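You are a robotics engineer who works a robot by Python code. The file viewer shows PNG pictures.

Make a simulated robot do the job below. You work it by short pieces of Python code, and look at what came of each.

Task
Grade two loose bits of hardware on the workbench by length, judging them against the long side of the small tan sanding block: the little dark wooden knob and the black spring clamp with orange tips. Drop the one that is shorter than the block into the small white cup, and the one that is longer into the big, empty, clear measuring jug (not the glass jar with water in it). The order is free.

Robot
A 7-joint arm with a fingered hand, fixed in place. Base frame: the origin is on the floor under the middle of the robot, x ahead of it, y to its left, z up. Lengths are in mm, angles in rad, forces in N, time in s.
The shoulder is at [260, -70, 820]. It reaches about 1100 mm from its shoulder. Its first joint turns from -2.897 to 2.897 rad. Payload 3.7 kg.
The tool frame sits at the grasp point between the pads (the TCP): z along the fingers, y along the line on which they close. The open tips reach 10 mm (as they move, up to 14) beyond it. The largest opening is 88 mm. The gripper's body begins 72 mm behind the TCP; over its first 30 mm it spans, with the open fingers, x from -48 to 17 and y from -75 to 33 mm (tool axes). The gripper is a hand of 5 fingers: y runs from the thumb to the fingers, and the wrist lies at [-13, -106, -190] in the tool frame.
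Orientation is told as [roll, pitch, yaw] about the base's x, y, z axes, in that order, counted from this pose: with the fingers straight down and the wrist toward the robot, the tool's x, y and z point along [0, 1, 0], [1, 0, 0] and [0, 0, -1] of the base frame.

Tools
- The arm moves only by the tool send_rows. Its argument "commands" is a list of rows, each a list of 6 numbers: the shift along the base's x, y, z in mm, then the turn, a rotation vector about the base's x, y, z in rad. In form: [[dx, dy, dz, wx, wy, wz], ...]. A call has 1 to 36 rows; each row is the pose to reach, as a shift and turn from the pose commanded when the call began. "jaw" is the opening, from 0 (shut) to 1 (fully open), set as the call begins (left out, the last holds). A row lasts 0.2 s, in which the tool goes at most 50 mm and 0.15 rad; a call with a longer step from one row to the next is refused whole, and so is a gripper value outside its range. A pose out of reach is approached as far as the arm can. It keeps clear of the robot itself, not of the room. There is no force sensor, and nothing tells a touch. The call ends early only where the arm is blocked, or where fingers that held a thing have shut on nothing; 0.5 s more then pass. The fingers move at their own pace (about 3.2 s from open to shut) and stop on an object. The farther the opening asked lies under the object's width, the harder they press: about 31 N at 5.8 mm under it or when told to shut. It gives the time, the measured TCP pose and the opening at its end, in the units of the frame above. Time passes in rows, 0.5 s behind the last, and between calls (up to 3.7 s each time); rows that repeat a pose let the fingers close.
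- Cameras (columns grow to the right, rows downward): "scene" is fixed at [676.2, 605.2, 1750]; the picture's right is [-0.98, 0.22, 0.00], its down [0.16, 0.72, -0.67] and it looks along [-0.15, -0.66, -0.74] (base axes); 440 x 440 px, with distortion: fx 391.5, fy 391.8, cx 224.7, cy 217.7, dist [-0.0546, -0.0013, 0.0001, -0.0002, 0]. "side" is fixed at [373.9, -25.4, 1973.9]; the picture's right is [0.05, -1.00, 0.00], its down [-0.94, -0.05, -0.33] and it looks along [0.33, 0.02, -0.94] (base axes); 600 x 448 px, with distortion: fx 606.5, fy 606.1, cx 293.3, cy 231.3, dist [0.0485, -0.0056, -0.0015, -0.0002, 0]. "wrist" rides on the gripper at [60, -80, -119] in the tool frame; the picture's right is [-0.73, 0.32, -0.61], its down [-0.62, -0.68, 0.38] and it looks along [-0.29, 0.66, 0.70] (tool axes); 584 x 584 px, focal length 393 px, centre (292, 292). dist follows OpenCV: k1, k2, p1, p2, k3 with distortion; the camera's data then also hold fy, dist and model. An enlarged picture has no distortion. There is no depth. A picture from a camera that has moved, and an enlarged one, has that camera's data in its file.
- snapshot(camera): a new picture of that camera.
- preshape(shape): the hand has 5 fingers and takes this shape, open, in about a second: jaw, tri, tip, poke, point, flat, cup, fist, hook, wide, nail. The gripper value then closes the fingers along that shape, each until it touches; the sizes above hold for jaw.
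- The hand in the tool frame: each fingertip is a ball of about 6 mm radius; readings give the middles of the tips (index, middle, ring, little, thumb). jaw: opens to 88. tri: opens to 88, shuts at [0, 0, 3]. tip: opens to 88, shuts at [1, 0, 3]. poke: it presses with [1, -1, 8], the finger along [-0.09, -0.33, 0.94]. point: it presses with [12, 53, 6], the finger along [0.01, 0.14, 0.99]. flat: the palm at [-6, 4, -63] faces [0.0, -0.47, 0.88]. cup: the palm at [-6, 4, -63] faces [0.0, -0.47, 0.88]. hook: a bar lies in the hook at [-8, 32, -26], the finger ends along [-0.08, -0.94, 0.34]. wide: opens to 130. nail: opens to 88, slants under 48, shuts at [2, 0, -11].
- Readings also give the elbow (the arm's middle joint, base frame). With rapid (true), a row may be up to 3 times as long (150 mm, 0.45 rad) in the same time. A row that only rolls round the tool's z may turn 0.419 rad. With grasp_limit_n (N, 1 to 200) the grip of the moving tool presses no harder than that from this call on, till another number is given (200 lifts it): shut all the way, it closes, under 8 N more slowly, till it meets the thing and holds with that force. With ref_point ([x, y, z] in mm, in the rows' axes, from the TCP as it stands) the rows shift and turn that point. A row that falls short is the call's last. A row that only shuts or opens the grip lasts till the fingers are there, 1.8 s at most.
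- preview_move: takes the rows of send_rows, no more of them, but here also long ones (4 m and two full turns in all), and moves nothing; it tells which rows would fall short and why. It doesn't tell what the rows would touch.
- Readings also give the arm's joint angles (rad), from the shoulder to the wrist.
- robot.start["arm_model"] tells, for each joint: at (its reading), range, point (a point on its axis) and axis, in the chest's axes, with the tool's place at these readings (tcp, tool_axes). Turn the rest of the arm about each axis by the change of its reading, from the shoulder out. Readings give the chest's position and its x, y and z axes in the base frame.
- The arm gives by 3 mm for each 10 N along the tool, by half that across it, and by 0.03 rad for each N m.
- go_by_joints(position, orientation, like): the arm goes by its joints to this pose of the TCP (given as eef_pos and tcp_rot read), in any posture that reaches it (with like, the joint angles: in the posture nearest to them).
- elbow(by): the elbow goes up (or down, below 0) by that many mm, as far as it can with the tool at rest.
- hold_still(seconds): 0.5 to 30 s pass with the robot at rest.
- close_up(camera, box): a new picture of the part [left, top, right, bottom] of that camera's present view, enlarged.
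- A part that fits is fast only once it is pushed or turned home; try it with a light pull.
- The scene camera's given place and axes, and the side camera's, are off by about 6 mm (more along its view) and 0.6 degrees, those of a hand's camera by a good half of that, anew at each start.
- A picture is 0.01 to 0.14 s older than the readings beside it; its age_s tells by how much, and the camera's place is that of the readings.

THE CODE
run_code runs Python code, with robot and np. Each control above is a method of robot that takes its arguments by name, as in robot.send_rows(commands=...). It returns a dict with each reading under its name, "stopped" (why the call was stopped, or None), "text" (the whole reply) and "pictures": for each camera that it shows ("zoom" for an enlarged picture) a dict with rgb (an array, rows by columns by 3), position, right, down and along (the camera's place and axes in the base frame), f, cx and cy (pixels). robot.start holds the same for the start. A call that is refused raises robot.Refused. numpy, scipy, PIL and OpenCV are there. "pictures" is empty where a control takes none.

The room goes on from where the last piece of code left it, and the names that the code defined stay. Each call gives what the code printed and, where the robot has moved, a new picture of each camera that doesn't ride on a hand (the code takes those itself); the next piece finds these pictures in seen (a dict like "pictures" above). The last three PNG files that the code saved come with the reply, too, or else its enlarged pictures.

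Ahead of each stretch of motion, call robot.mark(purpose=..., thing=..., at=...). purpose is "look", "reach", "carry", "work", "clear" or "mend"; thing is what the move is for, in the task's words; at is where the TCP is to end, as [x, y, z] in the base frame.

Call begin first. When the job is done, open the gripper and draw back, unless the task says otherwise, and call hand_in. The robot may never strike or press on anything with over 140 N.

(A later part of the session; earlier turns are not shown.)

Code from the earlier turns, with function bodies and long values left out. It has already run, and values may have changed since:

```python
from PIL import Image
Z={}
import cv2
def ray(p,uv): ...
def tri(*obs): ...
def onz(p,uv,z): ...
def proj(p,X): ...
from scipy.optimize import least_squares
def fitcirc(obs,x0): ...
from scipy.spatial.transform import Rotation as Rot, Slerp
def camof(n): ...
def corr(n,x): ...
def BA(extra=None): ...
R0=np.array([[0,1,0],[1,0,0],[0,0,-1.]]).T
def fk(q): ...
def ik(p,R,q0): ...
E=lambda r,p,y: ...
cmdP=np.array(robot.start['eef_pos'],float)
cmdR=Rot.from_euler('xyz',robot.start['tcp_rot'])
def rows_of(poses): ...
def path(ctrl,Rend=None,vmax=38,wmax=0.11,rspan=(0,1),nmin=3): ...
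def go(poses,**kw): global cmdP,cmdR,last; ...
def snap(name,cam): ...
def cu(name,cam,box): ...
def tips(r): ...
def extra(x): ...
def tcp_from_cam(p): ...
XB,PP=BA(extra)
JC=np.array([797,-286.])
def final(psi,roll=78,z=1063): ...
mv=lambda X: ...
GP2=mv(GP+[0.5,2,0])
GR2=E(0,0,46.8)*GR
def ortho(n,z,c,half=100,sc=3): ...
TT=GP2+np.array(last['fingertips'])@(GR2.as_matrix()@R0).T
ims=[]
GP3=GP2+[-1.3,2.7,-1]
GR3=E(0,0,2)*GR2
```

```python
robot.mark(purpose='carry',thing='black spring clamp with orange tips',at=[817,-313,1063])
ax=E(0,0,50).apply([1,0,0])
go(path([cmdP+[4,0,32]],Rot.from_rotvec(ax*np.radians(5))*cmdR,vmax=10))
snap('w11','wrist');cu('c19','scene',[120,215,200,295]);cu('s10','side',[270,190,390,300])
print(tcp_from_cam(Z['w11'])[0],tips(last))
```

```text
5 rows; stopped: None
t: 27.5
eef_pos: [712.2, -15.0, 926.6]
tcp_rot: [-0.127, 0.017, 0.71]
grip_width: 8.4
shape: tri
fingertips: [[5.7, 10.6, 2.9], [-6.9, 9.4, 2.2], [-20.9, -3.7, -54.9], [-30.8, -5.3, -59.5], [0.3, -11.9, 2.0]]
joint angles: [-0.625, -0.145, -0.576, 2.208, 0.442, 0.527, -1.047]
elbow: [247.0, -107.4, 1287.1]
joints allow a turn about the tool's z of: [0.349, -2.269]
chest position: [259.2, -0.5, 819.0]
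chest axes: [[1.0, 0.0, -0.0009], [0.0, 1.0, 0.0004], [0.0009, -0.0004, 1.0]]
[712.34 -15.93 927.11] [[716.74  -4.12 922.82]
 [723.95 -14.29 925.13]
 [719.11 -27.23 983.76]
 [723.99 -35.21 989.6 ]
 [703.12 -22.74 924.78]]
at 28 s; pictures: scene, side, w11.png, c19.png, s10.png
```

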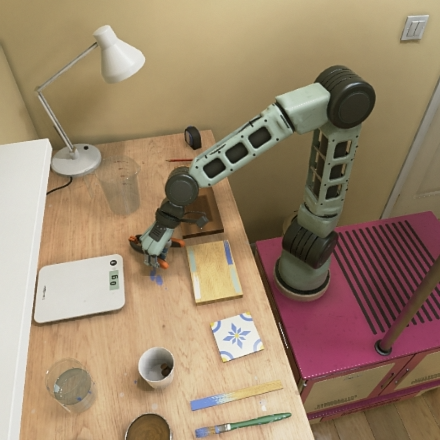

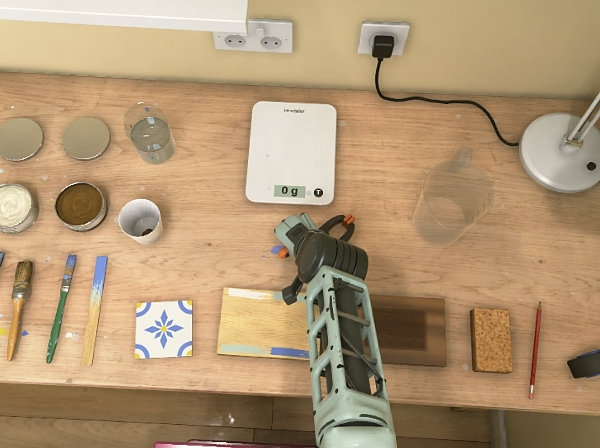

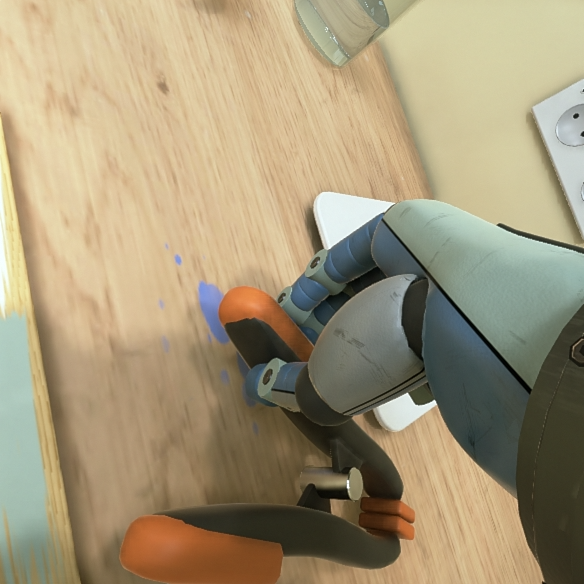

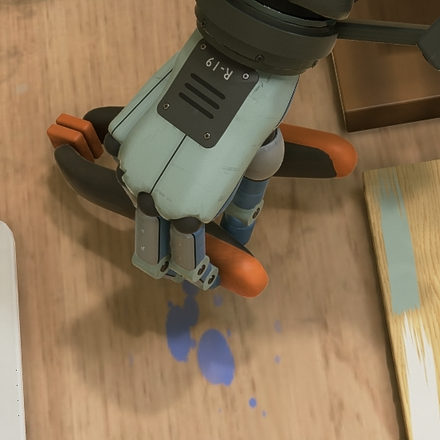

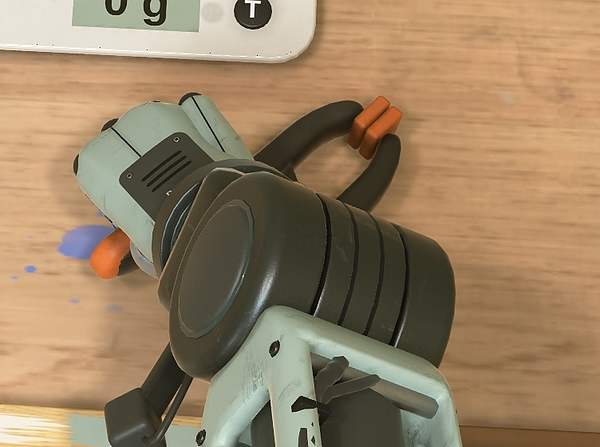

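```python
for n in('w11','c19','s10'):Z[n+'_']=corr(n,XB)
jt,e1=tri(('s10_',(393,104)),('c19_',(53,124)),('w11_',(399,516)))
fe,e2=tri(('c19_',(250,279)),('s10_',(106,262)),('w11_',(242,310)))
ne,e3=tri(('c19_',(341,159)),('w11_',(152,547)))
print(jt,e1,fe,e2,ne,e3,np.linalg.norm(fe-ne))
mid=(fe+ne)/2;wv=(fe-ne)/np.linalg.norm(fe-ne);Bc=jt-[1,-1,11.5];av=Bc-mid;print(np.linalg.norm(av));av/=np.linalg.norm(av)
wv-=av*(wv@av);wv/=np.linalg.norm(wv);Ac=mid-10*av
Rcl=Rot.from_matrix(np.stack([wv,-av,np.cross(wv,-av)],1));print('clamp rpy',Rcl.as_euler('xyz',degrees=True))
Pn=np.array([712.3,-15.5,926.9])
def final(psi,roll=78,z=1063):
    Q=E(roll,0,psi)*Rcl.inv();d=E(0,0,psi).apply([0,1,0])
    a=Q.apply(Ac-Pn);P=np.r_[JC+10*d[:2]-a[:2],z];return P,Q*cmdR,Q
FP,FR,Q=final(-50,80);print(FP,FR.as_euler('xyz',degrees=True),'tip',FP+Q.apply(Bc-Pn),'ends',FP+Q.apply(fe-Pn),FP+Q.apply(ne-Pn))
d=E(0,0,-50).apply([0,1,0])
PRE=FP+[0,0,105]+8*d
ps=path([cmdP+[0,-10,120],[770,-180,1195],PRE],FR,vmax=28,wmax=0.11,rspan=(0.03,0.9))
q=np.array(last['joint angles'])
for p,R in ps:
    q,_=ik(p,R,q);print(p.round(),'tip',(p+(R*cmdR.inv()).apply(Bc-Pn)).round(),q,fk(q)[2][5].round())
print(robot.preview_move(commands=rows_of(ps+[(FP,FR)]))['text'])
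```

```text
[ 787.9  -119.54  908.77] [0.88 3.2  3.59] [700.14   6.34 926.5 ] [0.45 0.94 0.64] [648.63 -56.71 924.96] [0.27 0.27] 81.42454611372366
148.93771932780402
clamp rpy [11.02 -0.96 50.13]
[ 816.99 -310.67 1063.  ] [ 61.77   9.3  -51.72] tip [ 783.52 -297.31  937.46] ends [ 829.56 -311.82 1084.58] [ 777.1  -249.55 1083.69]
[714. -16. 928.] tip [ 789. -119.  899.] [-0.63 -0.13 -0.59  2.2   0.46  0.53 -1.07] [ 629.  -75. 1120.]
[714. -16. 932.] tip [ 789. -119.  902.] [-0.63 -0.14 -0.58  2.19  0.45  0.54 -1.06] [ 629.  -76. 1123.]
[714. -17. 938.] tip [ 789. -120.  909.] [-0.62 -0.14 -0.58  2.18  0.44  0.56 -1.04] [ 629.  -76. 1130.]
[714. -18. 947.] tip [ 786. -122.  915.] [-0.61 -0.16 -0.57  2.17  0.43  0.57 -1.01] [ 628.  -80. 1137.]
[715. -20. 958.] tip [ 782. -126.  922.] [-0.6  -0.17 -0.57  2.16  0.44  0.58 -0.96] [ 625.  -85. 1146.]
[715. -22. 971.] tip [ 777. -130.  930.] [-0.59 -0.19 -0.56  2.15  0.44  0.59 -0.9 ] [ 622.  -91. 1156.]
[716. -26. 987.] tip [ 771. -134.  940.] [-0.57 -0.2  -0.55  2.13  0.45  0.6  -0.84] [ 619.  -99. 1168.]
[ 717.  -31. 1005.] tip [ 765. -140.  951.] [-0.55 -0.22 -0.55  2.11  0.47  0.61 -0.76] [ 615. -109. 1181.]
[ 720.  -38. 1025.] tip [ 758. -146.  963.] [-0.52 -0.24 -0.54  2.09  0.48  0.62 -0.68] [ 611. -120. 1195.]
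[ 722.  -46. 1043.] tip [ 752. -153.  974.] [-0.49 -0.25 -0.54  2.06  0.5   0.63 -0.6 ] [ 607. -131. 1208.]
[ 725.  -56. 1062.] tip [ 747. -159.  984.] [-0.47 -0.26 -0.54  2.04  0.52  0.64 -0.53] [ 604. -143. 1220.]
[ 729.  -67. 1079.] tip [ 743. -166.  995.] [-0.44 -0.26 -0.54  2.02  0.53  0.64 -0.45] [ 601. -155. 1231.]
[ 734.  -79. 1095.] tip [ 739. -173. 1004.] [-0.41 -0.27 -0.54  1.99  0.55  0.65 -0.38] [ 598. -168. 1241.]
[ 738.  -93. 1111.] tip [ 737. -179. 1013.] [-0.39 -0.26 -0.55  1.97  0.57  0.65 -0.31] [ 596. -180. 1251.]
[ 744. -107. 1125.] tip [ 735. -186. 1021.] [-0.36 -0.26 -0.56  1.95  0.59  0.65 -0.24] [ 595. -193. 1259.]
[ 749. -123. 1138.] tip [ 735. -193. 1029.] [-0.34 -0.25 -0.57  1.92  0.62  0.65 -0.17] [ 594. -206. 1266.]
[ 756. -139. 1149.] tip [ 736. -200. 1035.] [-0.31 -0.24 -0.58  1.9   0.64  0.65 -0.1 ] [ 594. -219. 1271.]
[ 762. -157. 1158.] tip [ 738. -208. 1040.] [-0.29 -0.23 -0.59  1.88  0.67  0.65 -0.03] [ 594. -232. 1275.]
[ 770. -175. 1165.] tip [ 742. -215. 1044.] [-0.27 -0.21 -0.61  1.86  0.69  0.64  0.03] [ 596. -245. 1277.]
[ 777. -194. 1170.] tip [ 746. -223. 1047.] [-0.25 -0.19 -0.63  1.84  0.72  0.63  0.1 ] [ 598. -257. 1277.]
[ 785. -213. 1173.] tip [ 752. -231. 1048.] [-0.23 -0.17 -0.64  1.83  0.75  0.63  0.16] [ 601. -269. 1277.]
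[ 793. -232. 1175.] tip [ 759. -238. 1049.] [-0.21 -0.14 -0.66  1.81  0.78  0.62  0.23] [ 605. -281. 1274.]
[ 800. -250. 1175.] tip [ 766. -245. 1049.] [-0.19 -0.12 -0.68  1.8   0.8   0.61  0.29] [ 609. -291. 1272.]
[ 806. -265. 1174.] tip [ 772. -251. 1049.] [-0.18 -0.1  -0.69  1.79  0.83  0.6   0.34] [ 613. -300. 1269.]
[ 811. -277. 1173.] tip [ 778. -264. 1047.] [-0.17 -0.07 -0.72  1.77  0.88  0.63  0.29] [ 618. -312. 1268.]
[ 815. -287. 1171.] tip [ 782. -274. 1046.] [-0.16 -0.04 -0.74  1.75  0.92  0.65  0.26] [ 623. -323. 1266.]
[ 819. -295. 1170.] tip [ 785. -282. 1044.] [-0.15 -0.02 -0.75  1.74  0.95  0.67  0.23] [ 626. -331. 1265.]
[ 821. -301. 1169.] tip [ 788. -288. 1043.] [-0.14 -0.   -0.76  1.73  0.97  0.69  0.21] [ 628. -336. 1264.]
[ 823. -304. 1168.] tip [ 789. -291. 1043.] [-0.13  0.01 -0.76  1.72  0.99  0.7   0.2 ] [ 630. -340. 1263.]
[ 823. -306. 1168.] tip [ 790. -292. 1042.] [-0.13  0.01 -0.77  1.72  0.99  0.7   0.19] [ 630. -341. 1263.]
every row is in reach
fingertips at the last pose, as now bent (base frame): [[827.0, -315.0, 1066.0], [820.0, -317.0, 1054.0], [769.0, -345.0, 1072.0], [761.0, -348.0, 1065.0], [810.0, -300.0, 1064.0]]
at 28 s; pictures: scene, side
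```

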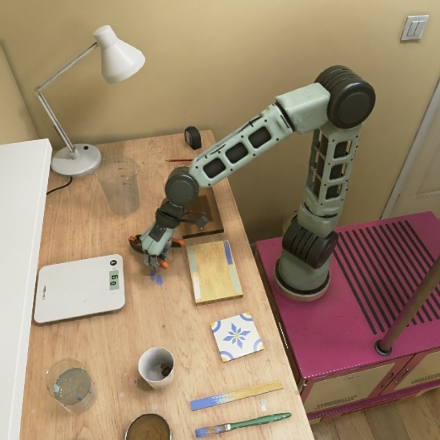

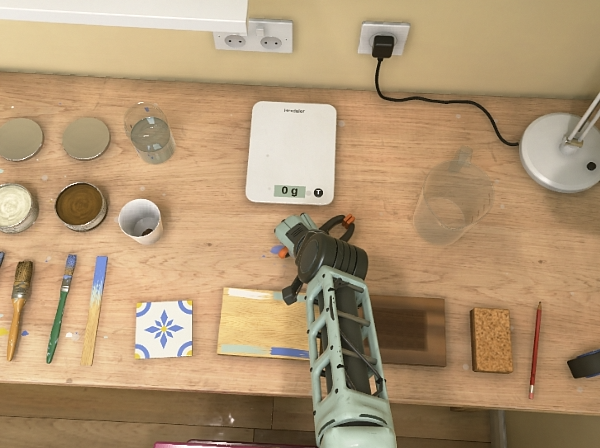

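```python
PRE=FP+[0,0,108]+8*d
Rhold=cmdR
ps=path([cmdP+[0,-10,130],[765,-170,1220],PRE],FR,vmax=28,wmax=0.11,rspan=(0.04,0.92))
print(np.array([(p+(R*cmdR.inv()).apply(Bc-Pn)) for p,R in ps])[-14:].round())
robot.mark(purpose='carry',thing='black spring clamp with orange tips',at=FP.round(1).tolist())
go(ps)
snap('w12','wrist');cu('c20','scene',[45,75,195,225]);cu('s11','side',[390,90,560,260])
print(tcp_from_cam(Z['w12'])[0],tips(last))
```

```text
[[ 734. -193. 1053.]
 [ 736. -202. 1059.]
 [ 739. -211. 1063.]
 [ 743. -221. 1065.]
 [ 749. -230. 1065.]
 [ 756. -239. 1063.]
 [ 763. -247. 1061.]
 [ 770. -254. 1058.]
 [ 777. -261. 1055.]
 [ 781. -273. 1052.]
 [ 785. -281. 1049.]
 [ 788. -287. 1047.]
 [ 789. -291. 1046.]
 [ 790. -292. 1045.]]
29 rows; stopped: None
t: 33.8
eef_pos: [822.6, -305.7, 1170.2]
tcp_rot: [1.078, 0.162, -0.902]
grip_width: 7.3
shape: tri
fingertips: [[8.1, 8.1, 1.9], [-7.0, 10.5, 3.0], [-20.9, -3.7, -54.9], [-30.8, -5.3, -59.5], [-3.6, -11.8, 1.2]]
joint angles: [-0.103, 0.0, -0.737, 1.721, 0.977, 0.703, 0.204]
elbow: [292.2, -93.8, 1286.1]
joints allow a turn about the tool's z of: [1.92, -3.491]
chest position: [259.3, -0.7, 819.0]
chest axes: [[1.0, 0.0, -0.001], [0.0, 1.0, 0.0007], [0.001, -0.0007, 1.0]]
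[ 823.07 -307.03 1171.08] [[ 832.5  -309.35 1175.05]
 [ 827.74 -313.28 1161.02]
 [ 775.39 -339.91 1178.26]
 [ 766.9  -343.26 1172.06]
 [ 814.5  -296.49 1168.41]]
at 34 s; pictures: scene, side, w12.png, c20.png, s11.png
```

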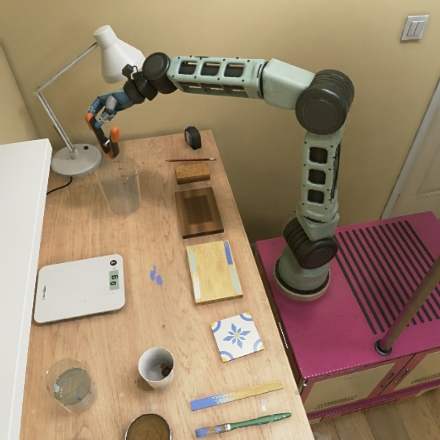

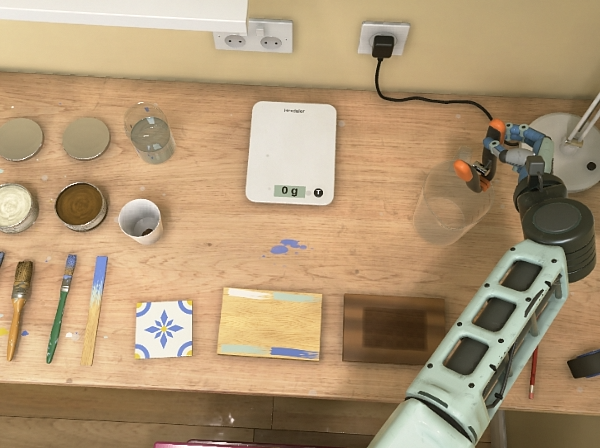

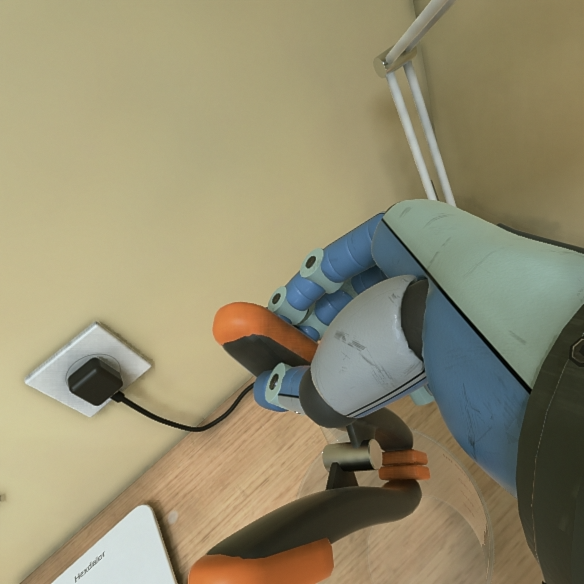

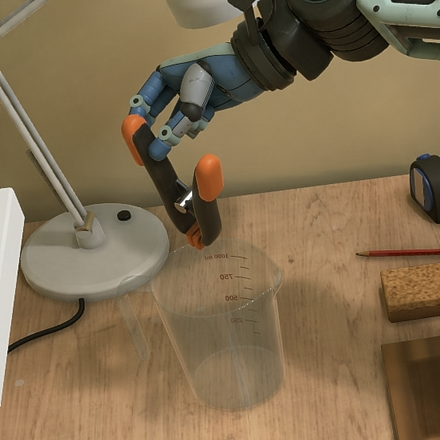

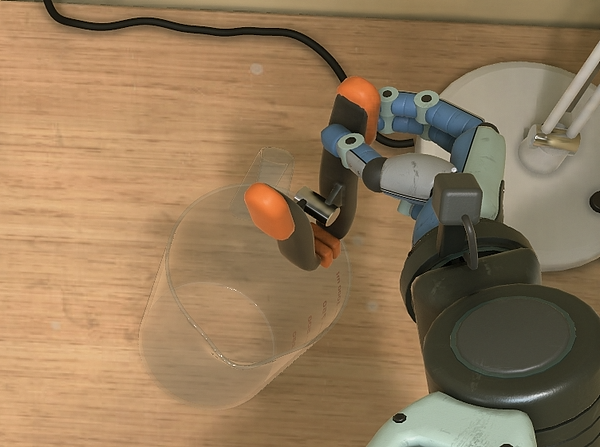

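```python
cu('c21','scene',[75,88,150,168]);cu('s12','side',[440,110,545,200])
for n in('w12','c20','s11','c21','s12'):Z[n+'_']=corr(n,XB)
print('fe',tri(('c20_',(133,126)),('s11_',(356,95)),('w12_',(238,326))))
print('ne',tri(('c20_',(209,167)),('s11_',(262,201)),('w12_',(220,584))))
print('pivot',tri(('c20_',(193,199)),('s11_',(334,216)),('w12_',(376,455))),tri(('c20_',(178,208)),('s11_',(301,196)),('w12_',(328,457))))
print('jt',tri(('s11_',(336,257)),('w12_',(420,465))),tri(('c20_',(194,244)),('s11_',(322,253)),('w12_',(403,465))))
```

```text
fe (array([ 830.4 , -301.01, 1190.72]), array([0.34, 2.23, 1.97]))
ne (array([ 770.49, -250.51, 1173.32]), array([0.81, 0.97, 1.07]))
pivot (array([ 798.04, -312.1 , 1099.63]), array([0.18, 1.04, 1.03])) (array([ 810.39, -293.05, 1104.25]), array([0.95, 1.48, 0.59]))
jt (array([ 795.69, -328.62, 1049.37]), array([0.46, 0.46])) (array([ 807.08, -323.61, 1036.59]), array([3.37, 3.54, 1.46]))
at 34 s; pictures: c21.png, s12.png
```

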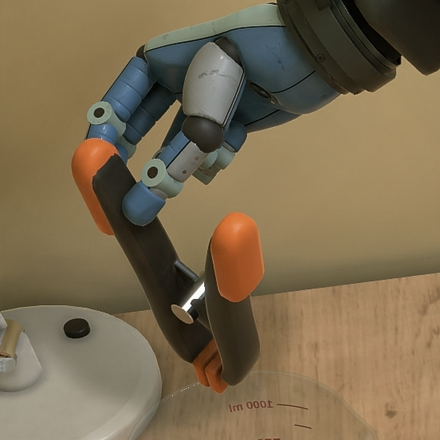

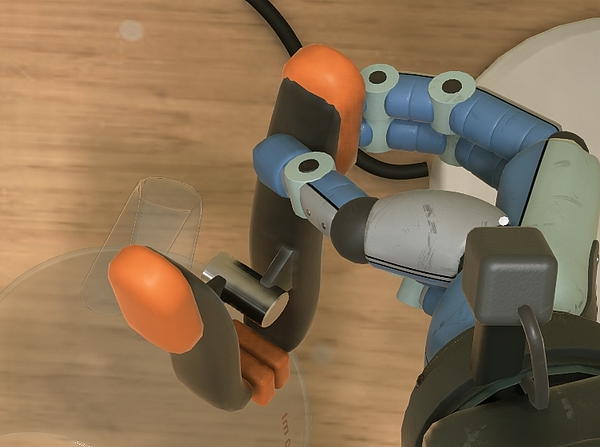

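```python
MOD={'pt':(0,0,12),'pb':(0,0,-12),'jt':(0,-68,11),'jb':(0,-68,-11),'fe':(40.7,76,0),'ne':(-40.7,76,0)}
def fitclamp(obs,x0):
    def f(x):
        R=Rot.from_euler('xyz',x[3:],degrees=True);r=[]
        for n,k,uv in obs:
            X=x[:3]+R.apply(MOD[k]);r+=list((proj(n,X)-uv)*np.linalg.norm(X-Z[n]['position'])/Z[n]['f'])
        return r
    s=least_squares(f,x0);print(s.x,'res',np.abs(s.fun).max());return s.x[:3],Rot.from_euler('xyz',s.x[3:],degrees=True)
CP,CR=fitclamp([('s12_','pt',(276,308)),('s12_','pb',(216,268)),('s12_','jt',(279,386)),('s12_','fe',(321,80)),('s12_','ne',(143,279)),
('c21_','pb',(182,313)),('c21_','jb',(208,383)),('c21_','fe',(93,160)),('c21_','ne',(234,236)),
('w12_','pt',(376,455)),('w12_','pb',(329,457)),('w12_','jt',(427,465)),('w12_','fe',(238,327))],[804,-302,1102,80,0,-50])
print('axis',CR.apply([0,-1,0]),'normal',CR.apply([0,0,1]),'tip',CP+CR.apply([0,-69,0]))
OUT=np.array([(sx*x,y,z) for sx in(1,-1) for x,y in[(7,-69),(18,-58),(27,-35),(29,0),(36,25),(43,38),(47,76),(42,86)] for z in(-9,9)],float)
Pn=np.array([822.8,-306.4,1170.6])
ax_now=CR.apply([0,-1,0]);nrm=CR.apply([0,0,1]);nh=nrm*[1,1,0];nh/=np.linalg.norm(nh)
want=np.array([0,0,-1])*np.cos(np.radians(12))+nh*np.sin(np.radians(12))
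cr=np.cross(ax_now,want);Q=Rot.from_rotvec(cr/np.linalg.norm(cr)*np.arcsin(np.linalg.norm(cr)));print('turn',np.degrees(Q.as_rotvec()))
FR2=Q*cmdR;top=Q.apply(CP+CR.apply([0,76,0])-Pn)
FP2=np.r_[JC-8*nh[:2]-top[:2],1060];print(FP2,FR2.as_euler('xyz',degrees=True))
print('little PIP',tri(('s12_',(411,290)),('c21_',(207,176))),tri(('w12_',(423,393)),('c21_',(207,176))),tri(('w12_',(423,393)),('c21_',(224,160))))
ps=path([[FP2[0],FP2[1],1160],FP2],FR2,vmax=14,wmax=0.06,rspan=(0,0.65))
for p,R in ps:
    X=p+(R*cmdR.inv()).apply(CP+CR.apply(OUT)-Pn);m=X[:,2]<1030
    c=(47+9*(X[:,2]-883)/143-np.linalg.norm(X[:,:2]-JC,axis=1))
    print(p.round(),'low',X[:,2].min().round(),'clear',c[m].min().round(1) if m.any() else None)
print(robot.preview_move(commands=rows_of(ps))['text'])
q,_=ik(FP2,FR2,np.array(last['joint angles']));print(q,fk(q)[2][5])
```

```text
[ 801.16 -300.88 1109.48   75.97  -12.75  -40.14] res 2.7136730039392325
axis [ 0.01 -0.32 -0.95] normal [-0.67 -0.71  0.24] tip [ 801.67 -323.19 1044.19]
turn [10.01  8.22 -2.73]
[ 821.16 -308.65 1060.  ] [ 61.16  22.24 -54.62]
little PIP (array([ 784.21, -336.61, 1151.77]), array([2.01, 2.01])) (array([ 783.72, -339.77, 1149.49]), array([2.88, 2.88])) (array([ 775.78, -336.39, 1160.84]), array([0.18, 0.18]))
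[ 823. -306. 1169.] low 1039.0 clear None
[ 822. -307. 1163.] low 1034.0 clear None
[ 822. -307. 1154.] low 1025.0 clear 19.8
[ 822. -308. 1141.] low 1012.0 clear 15.3
[ 822. -308. 1128.] low 1001.0 clear 14.4
[ 821. -308. 1116.] low 989.0 clear 16.3
[ 821. -308. 1103.] low 978.0 clear 18.5
[ 821. -309. 1090.] low 965.0 clear 18.5
[ 821. -309. 1077.] low 952.0 clear 17.6
[ 821. -309. 1068.] low 943.0 clear 17.0
[ 821. -309. 1062.] low 937.0 clear 16.7
[ 821. -309. 1060.] low 935.0 clear 16.5
every row is in reach
fingertips at the last pose, as now bent (base frame): [[831.0, -313.0, 1063.0], [823.0, -314.0, 1050.0], [772.0, -342.0, 1069.0], [764.0, -344.0, 1064.0], [813.0, -298.0, 1061.0]]
[-0.06  0.09 -0.75  1.86  1.1   0.74  0.19] [ 641.45 -353.32 1174.59]
at 34 s; pictures: scene, side
```

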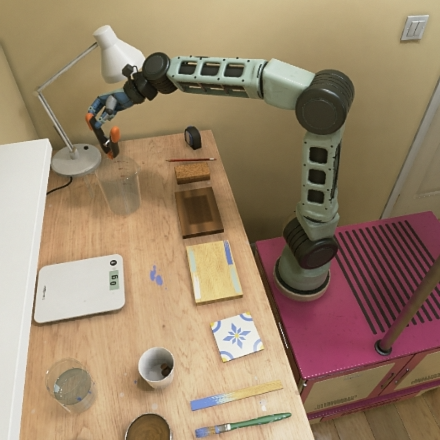

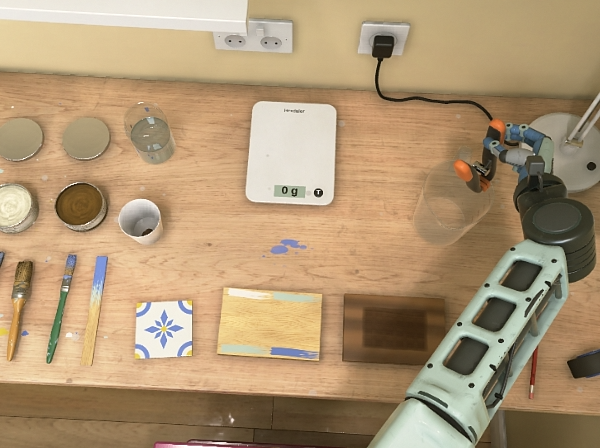

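```python
FP2[2]=1068;FP2[1]+=1.5
ps=path([[FP2[0],FP2[1]+3,1160],FP2],FR2,vmax=14,wmax=0.06,rspan=(0,0.6))
robot.mark(purpose='carry',thing='black spring clamp with orange tips',at=FP2.round(1).tolist())
go(ps)
snap('w13','wrist');cu('c22','scene',[70,115,175,220]);cu('s13','side',[405,125,545,250])
print(tcp_from_cam(Z['w13'])[0],tips(last))
```

```text
11 rows; stopped: None
t: 36.5
eef_pos: [819.6, -306.7, 1068.2]
tcp_rot: [1.067, 0.389, -0.951]
grip_width: 7.2
shape: tri
fingertips: [[6.8, 9.4, 3.4], [-6.3, 8.6, 2.1], [-20.9, -3.7, -54.9], [-30.8, -5.3, -59.5], [1.6, -12.0, 3.1]]
joint angles: [-0.056, 0.077, -0.735, 1.857, 1.068, 0.74, 0.213]
elbow: [328.0, -93.9, 1284.7]
joints allow a turn about the tool's z of: [2.618, -3.316]
chest position: [259.3, -0.7, 819.0]
chest axes: [[1.0, 0.0, -0.001], [0.0, 1.0, 0.0007], [0.001, -0.0007, 1.0]]
[ 820.91 -308.55 1067.47] [[ 830.7  -311.48 1068.63]
 [ 821.8  -311.86 1058.9 ]
 [ 772.07 -340.23 1077.19]
 [ 762.62 -342.15 1071.83]
 [ 815.97 -295.61 1072.66]]
at 36 s; pictures: scene, side, w13.png, c22.png, s13.png
```

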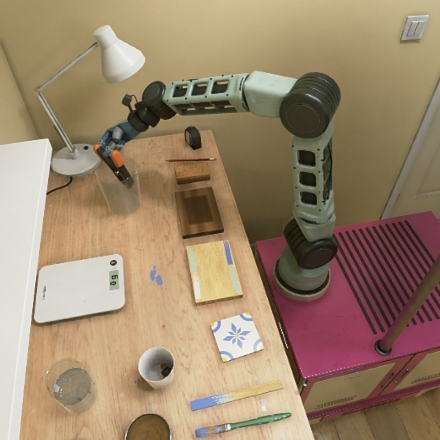

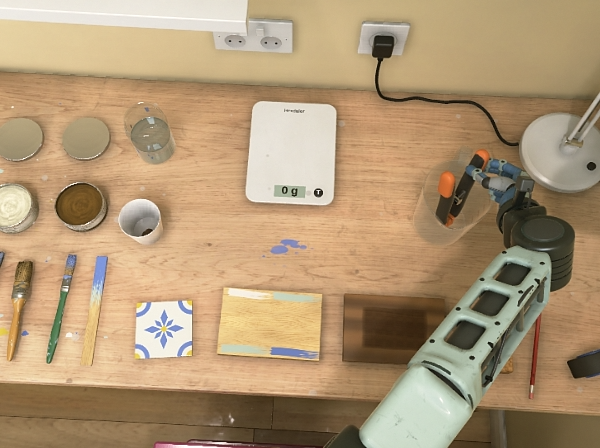

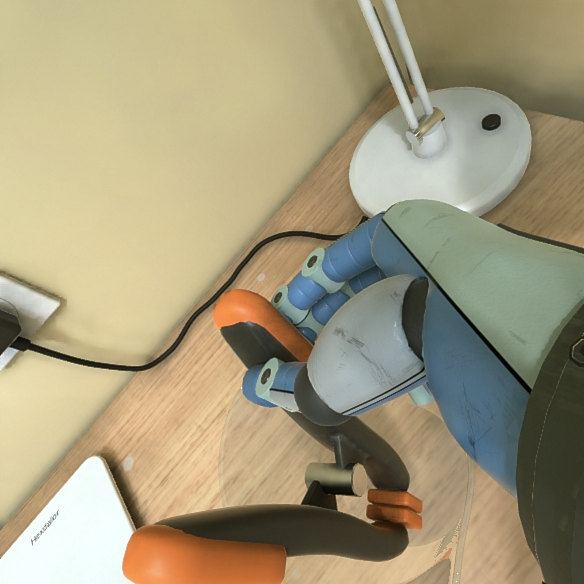

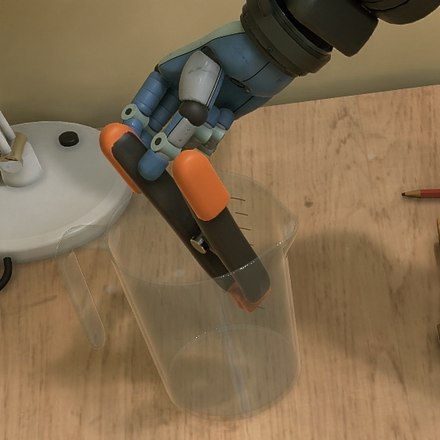

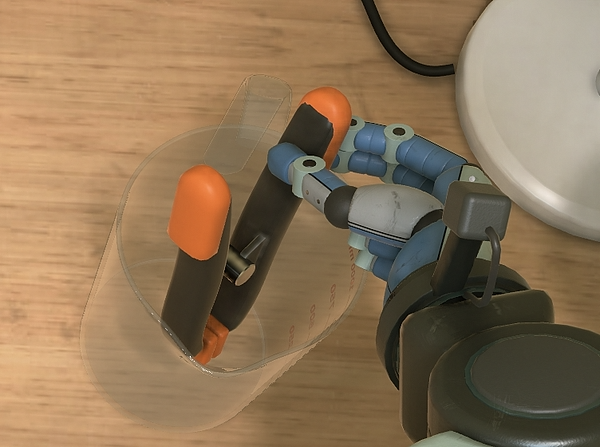

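```python
for n in('w13','c22','s13'):Z[n+'_']=corr(n,XB)
CP,CR=fitclamp([('s13_','pt',(246,275)),('s13_','jt',(212,359)),('s13_','fe',(327,109)),('s13_','ne',(202,188)),
('c22_','pb',(198,244)),('c22_','fe',(115,138)),('c22_','ne',(190,168)),('c22_','jb',(243,303)),
('w13_','pt',(358,480)),('w13_','pb',(311,476)),('w13_','jt',(420,513)),('w13_','fe',(238,313)),('w13_','ne',(155,557))],[790,-285,1000,76,10,-45])
print('axis',CR.apply([0,-1,0]),'tip',CP+CR.apply([0,-69,0]),'ends',CP+CR.apply(MOD['fe']),CP+CR.apply(MOD['ne']))
X=CP+CR.apply(OUT);print(np.c_[OUT,X,np.linalg.norm(X[:,:2]-JC,axis=1)].round())
print('jug now',tri(('s13_',(213,373)),('c22_',(298,224))),'before',tri(('s2_',(271,335)),('c2_',(335,152))))
```

```text
[ 787.83 -281.24 1022.21   76.07   10.23  -51.64] res 3.1655970093920285
axis [-0.3  -0.01 -0.96] tip [ 767.42 -282.22  956.31] ends [ 835.16 -311.55 1087.58] [ 785.45 -248.74 1102.03]
[[   7.  -69.   -9.  778. -282.  953.   19.]
 [   7.  -69.    9.  765. -293.  957.   33.]
 [  18.  -58.   -9.  788. -290.  961.   10.]
 [  18.  -58.    9.  775. -302.  966.   27.]
 [  27.  -35.   -9.  801. -297.  982.   11.]
 [  27.  -35.    9.  787. -308.  986.   24.]
 [  29.    0.   -9.  812. -298. 1015.   19.]
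 [  29.    0.    9.  799. -309. 1019.   23.]
 [  36.   25.   -9.  824. -303. 1038.   32.]
 [  36.   25.    9.  811. -314. 1042.   31.]
 [  43.   38.   -9.  832. -308. 1049.   41.]
 [  43.   38.    9.  819. -320. 1053.   40.]
 [  47.   76.   -9.  846. -311. 1084.   55.]
 [  47.   76.    9.  832. -322. 1089.   51.]
 [  42.   86.   -9.  846. -307. 1095.   53.]
 [  42.   86.    9.  832. -318. 1099.   48.]
 [  -7.  -69.   -9.  770. -271.  955.   31.]
 [  -7.  -69.    9.  757. -283.  960.   41.]
 [ -18.  -58.   -9.  766. -262.  968.   39.]
 [ -18.  -58.    9.  753. -274.  972.   46.]
 [ -27.  -35.   -9.  768. -255.  991.   43.]
 [ -27.  -35.    9.  754. -267.  996.   47.]
 [ -29.    0.   -9.  777. -253. 1025.   39.]
 [ -29.    0.    9.  764. -265. 1029.   40.]
 [ -36.   25.   -9.  780. -247. 1050.   42.]
 [ -36.   25.    9.  767. -259. 1055.   41.]
 [ -43.   38.   -9.  779. -242. 1064.   48.]
 [ -43.   38.    9.  766. -253. 1068.   45.]
 [ -47.   76.   -9.  788. -238. 1101.   49.]
 [ -47.   76.    9.  775. -250. 1105.   43.]
 [ -42.   86.   -9.  794. -242. 1110.   44.]
 [ -42.   86.    9.  781. -253. 1114.   36.]]
jug now (array([ 727.04, -269.69, 1027.87]), array([0.06, 0.06])) before (array([ 725.97, -270.06, 1029.77]), array([0.72, 0.72]))
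at 36 s; pictures: none, as the robot has not moved
```

```python
Q=Rot.from_rotvec(np.radians([-1.5,-6,0]));Pn=CP+Q.apply(cmdP-CP)+[0,0,-1]
robot.mark(purpose='carry',thing='black spring clamp with orange tips',at=Pn.round(1).tolist())
go(path([Pn],Q*cmdR,vmax=6,wmax=0.06))
snap('w14','wrist');cu('c23','scene',[70,115,175,220]);cu('s14','side',[405,125,545,250])
```

```text
3 rows; stopped: None
t: 37.5
eef_pos: [814.7, -307.0, 1070.1]
tcp_rot: [1.136, 0.31, -0.926]
grip_width: 7.2
shape: tri
fingertips: [[6.8, 9.4, 3.4], [-6.3, 8.6, 2.1], [-20.9, -3.7, -54.9], [-30.8, -5.3, -59.5], [1.6, -12.0, 3.1]]
joint angles: [-0.044, 0.049, -0.721, 1.915, 1.23, 0.693, 0.031]
elbow: [317.0, -93.4, 1284.5]
joints allow a turn about the tool's z of: [2.793, -3.142]
chest position: [259.3, -0.7, 819.0]
chest axes: [[1.0, 0.0, -0.001], [0.0, 1.0, 0.0007], [0.001, -0.0007, 1.0]]
at 37 s; pictures: scene, side, w14.png, c23.png, s14.png
```

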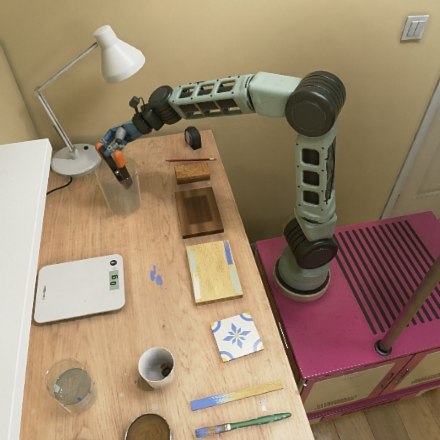

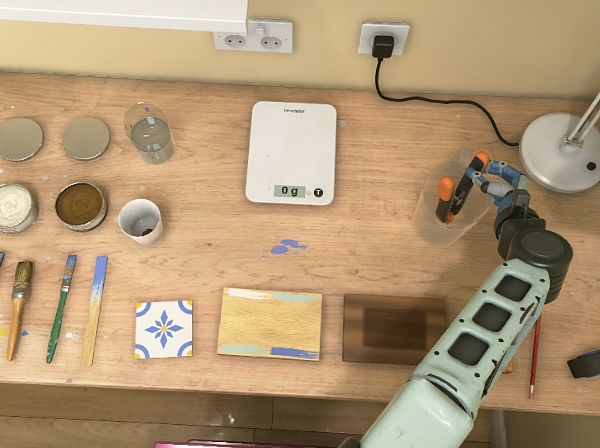

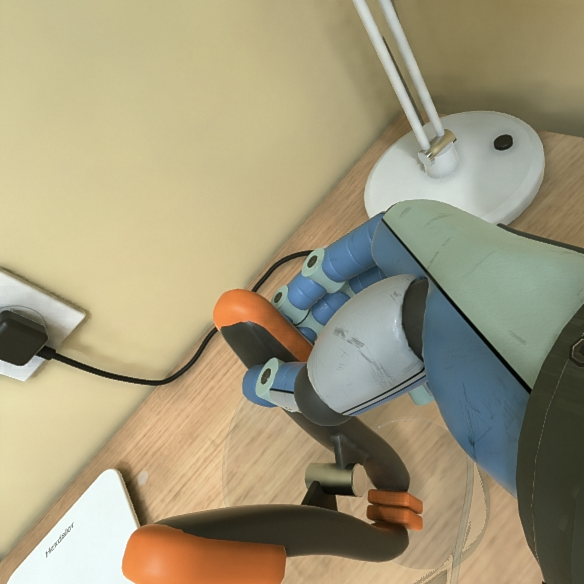

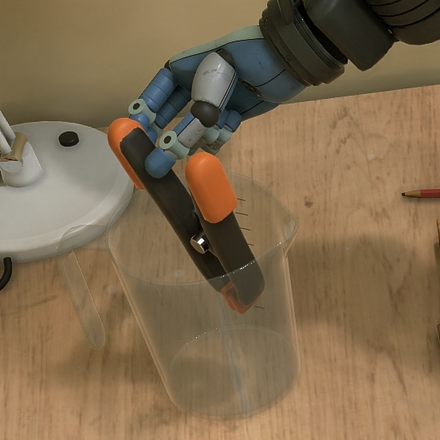

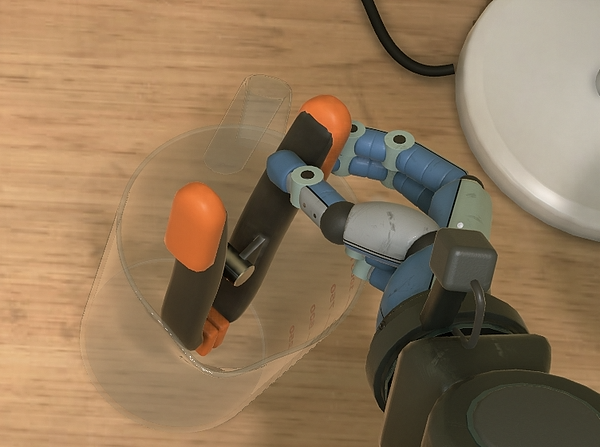

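```python
robot.mark(purpose='clear',thing='black spring clamp with orange tips',at=cmdP.round(1).tolist())
go([(cmdP,cmdR)],jaw=0.48)
snap('w15','wrist');cu('c24','scene',[70,115,175,220]);cu('s15','side',[405,125,545,250])
```

```text
1 rows; stopped: None
t: 39.2
eef_pos: [814.7, -307.1, 1070.1]
tcp_rot: [1.136, 0.312, -0.926]
grip_width: 42.7
shape: tri
fingertips: [[7.9, 26.9, 4.0], [-6.8, 26.6, 2.3], [-20.9, -4.8, -47.9], [-31.4, -7.1, -53.9], [0.2, -28.4, 1.8]]
joint angles: [-0.044, 0.049, -0.721, 1.915, 1.227, 0.695, 0.035]
elbow: [317.0, -93.4, 1284.5]
joints allow a turn about the tool's z of: [2.793, -3.142]
chest position: [259.3, -0.7, 819.0]
chest axes: [[1.0, 0.0, -0.001], [0.0, 1.0, 0.0006], [0.001, -0.0006, 1.0]]
at 39 s; pictures: scene, side, w15.png, c24.png, s15.png
```

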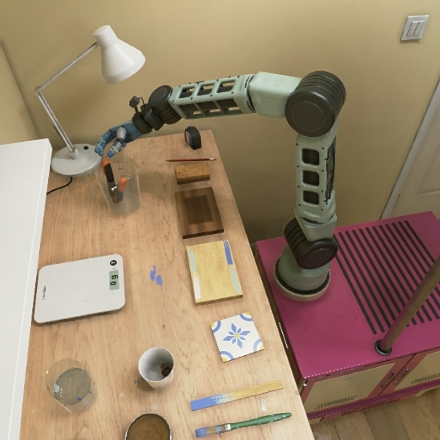

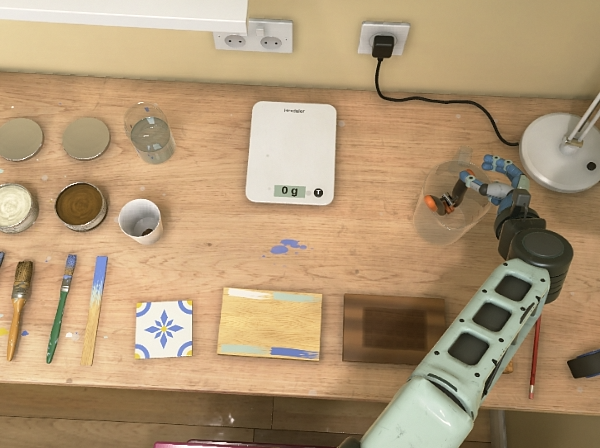

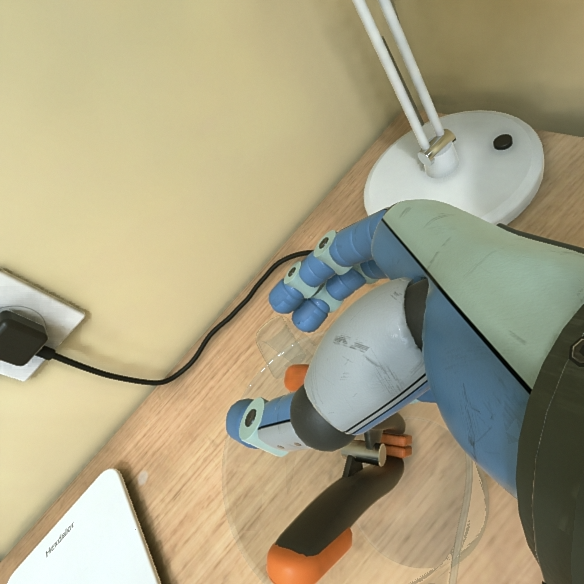

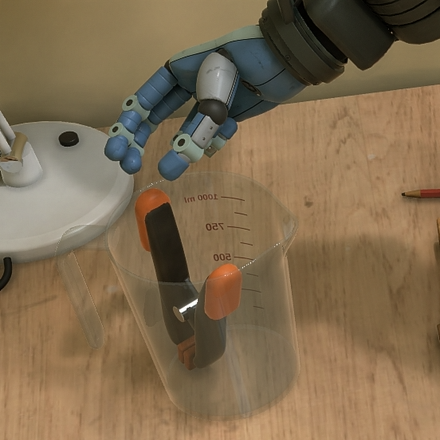

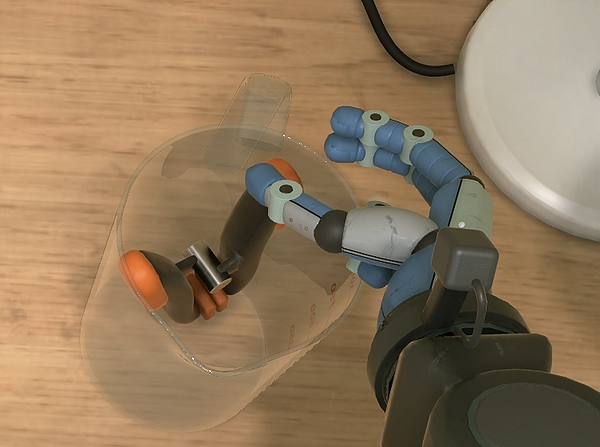

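```python
END=np.array([700,-205,1170.])
ps=path([cmdP+[-10,8,85],END],vmax=30)
pv=robot.preview_move(commands=rows_of(ps))['text'];assert pv.startswith('every row'),pv
robot.mark(purpose='clear',thing='black spring clamp with orange tips',at=END.tolist())
go(ps,jaw=1.0)
cu('c25','scene',[80,140,160,220]);cu('s16','side',[390,125,530,265]);cu('c26','scene',[120,330,195,405])
```

```text
10 rows; stopped: None
t: 41.5
eef_pos: [699.8, -206.3, 1170.9]
tcp_rot: [1.141, 0.307, -0.924]
grip_width: 81.0
shape: tri
fingertips: [[8.2, 48.8, 2.1], [-7.0, 48.6, 3.5], [-20.6, -6.1, -47.7], [-31.0, -7.6, -52.2], [-0.2, -50.0, 0.5]]
joint angles: [0.009, -0.374, -0.415, 2.016, 0.588, 0.597, 0.693]
elbow: [124.2, -87.6, 1267.0]
joints allow a turn about the tool's z of: [2.269, -5.061]
chest position: [259.1, -0.6, 819.1]
chest axes: [[1.0, 0.0, -0.0007], [0.0, 1.0, 0.0005], [0.0007, -0.0005, 1.0]]
at 43 s; pictures: scene, side, c25.png, s16.png, c26.png
```

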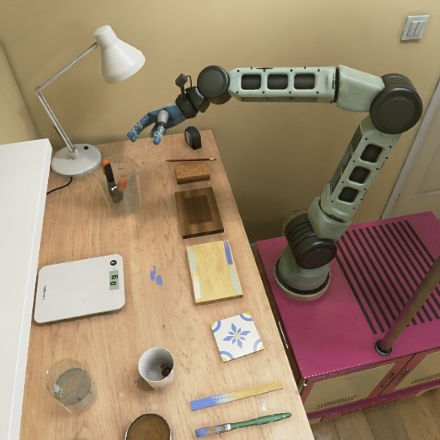

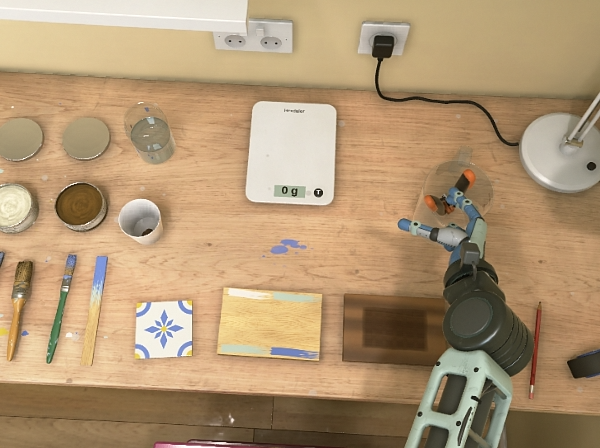

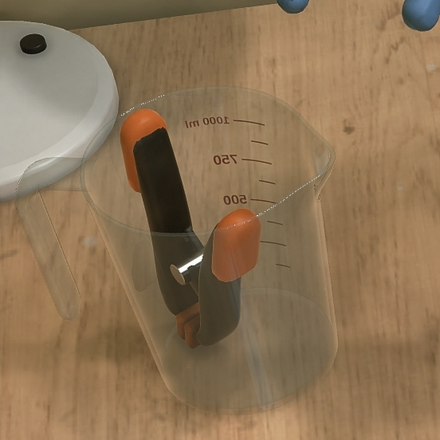

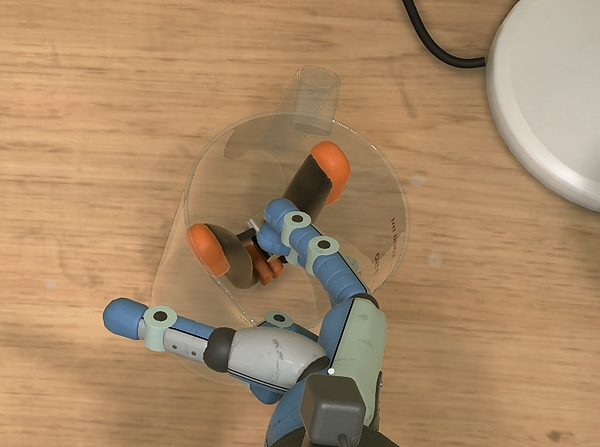

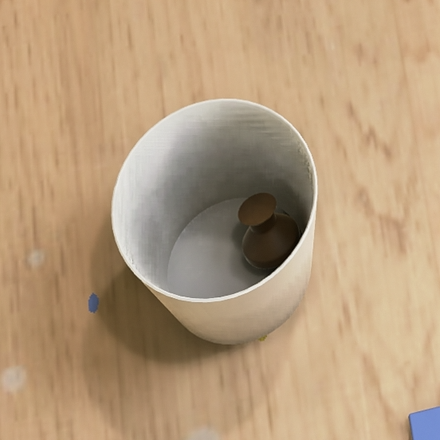

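```python
for n in('c24','s15','c25','s16'):Z[n+'_']=corr(n,XB)
print('handle end after drop',tri(('c24_',(152,203)),('s15_',(281,177)))[0],'now',tri(('c25_',(143,130)),('s16_',(329,159)))[0])
print('jaw tip',tri(('c24_',(188,366)),('s15_',(214,313))))
p=cu('c27','scene',[180,235,280,370])
Image.fromarray(np.hstack([Z['c5']['rgb'],p['rgb']])).save('cmp.png')
a=robot.start['pictures']['scene']['rgb'].astype(float);b=seen['scene']['rgb'].astype(float)
Image.fromarray(np.clip(np.abs(a-b)*3,0,255).astype('uint8')).resize((880,880)).save('diff.png')
```

```text
handle end after drop [ 822.83 -302.   1037.53] now [ 822.72 -301.46 1036.79]
jaw tip (array([ 828.33, -315.04,  864.19]), array([5.32, 5.32]))
at 45 s; pictures: c27.png, cmp.png, diff.png
```

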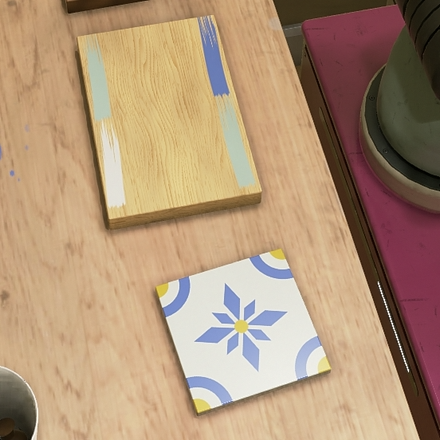

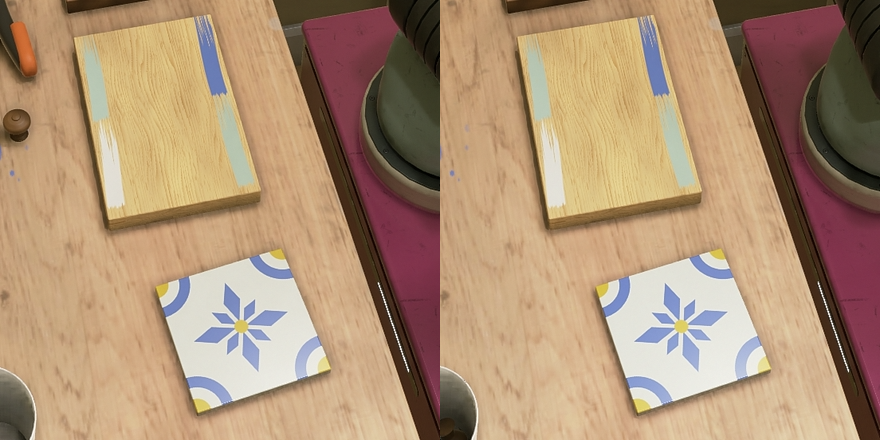

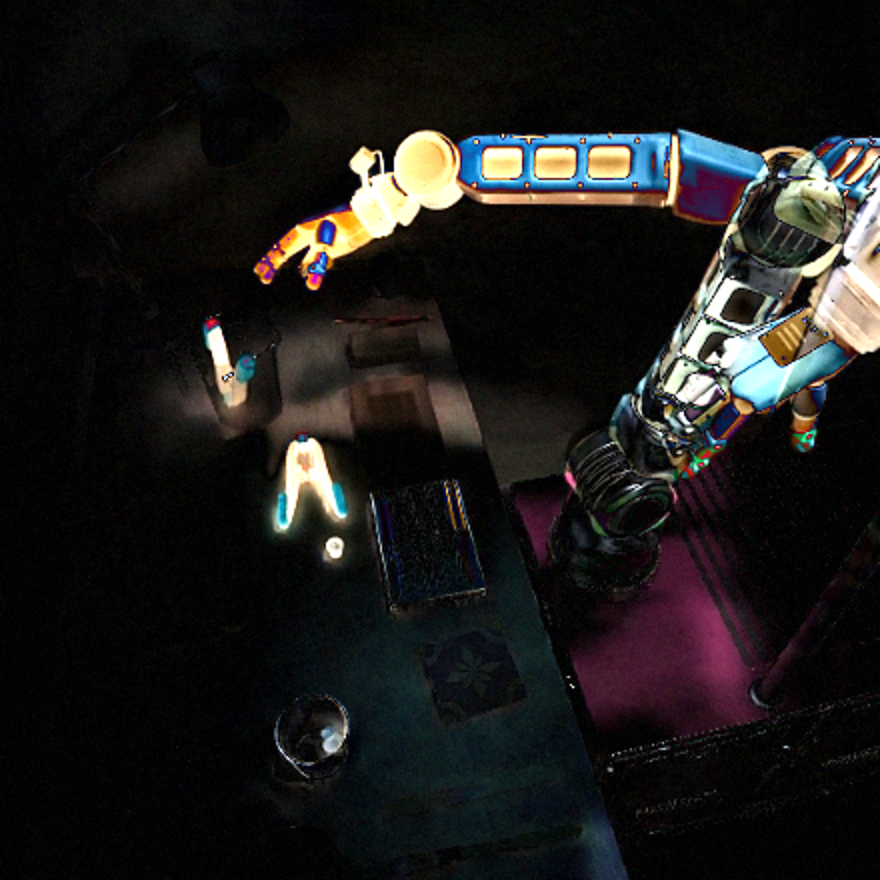

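Request:
hand_in()

```text
Handed in.
```

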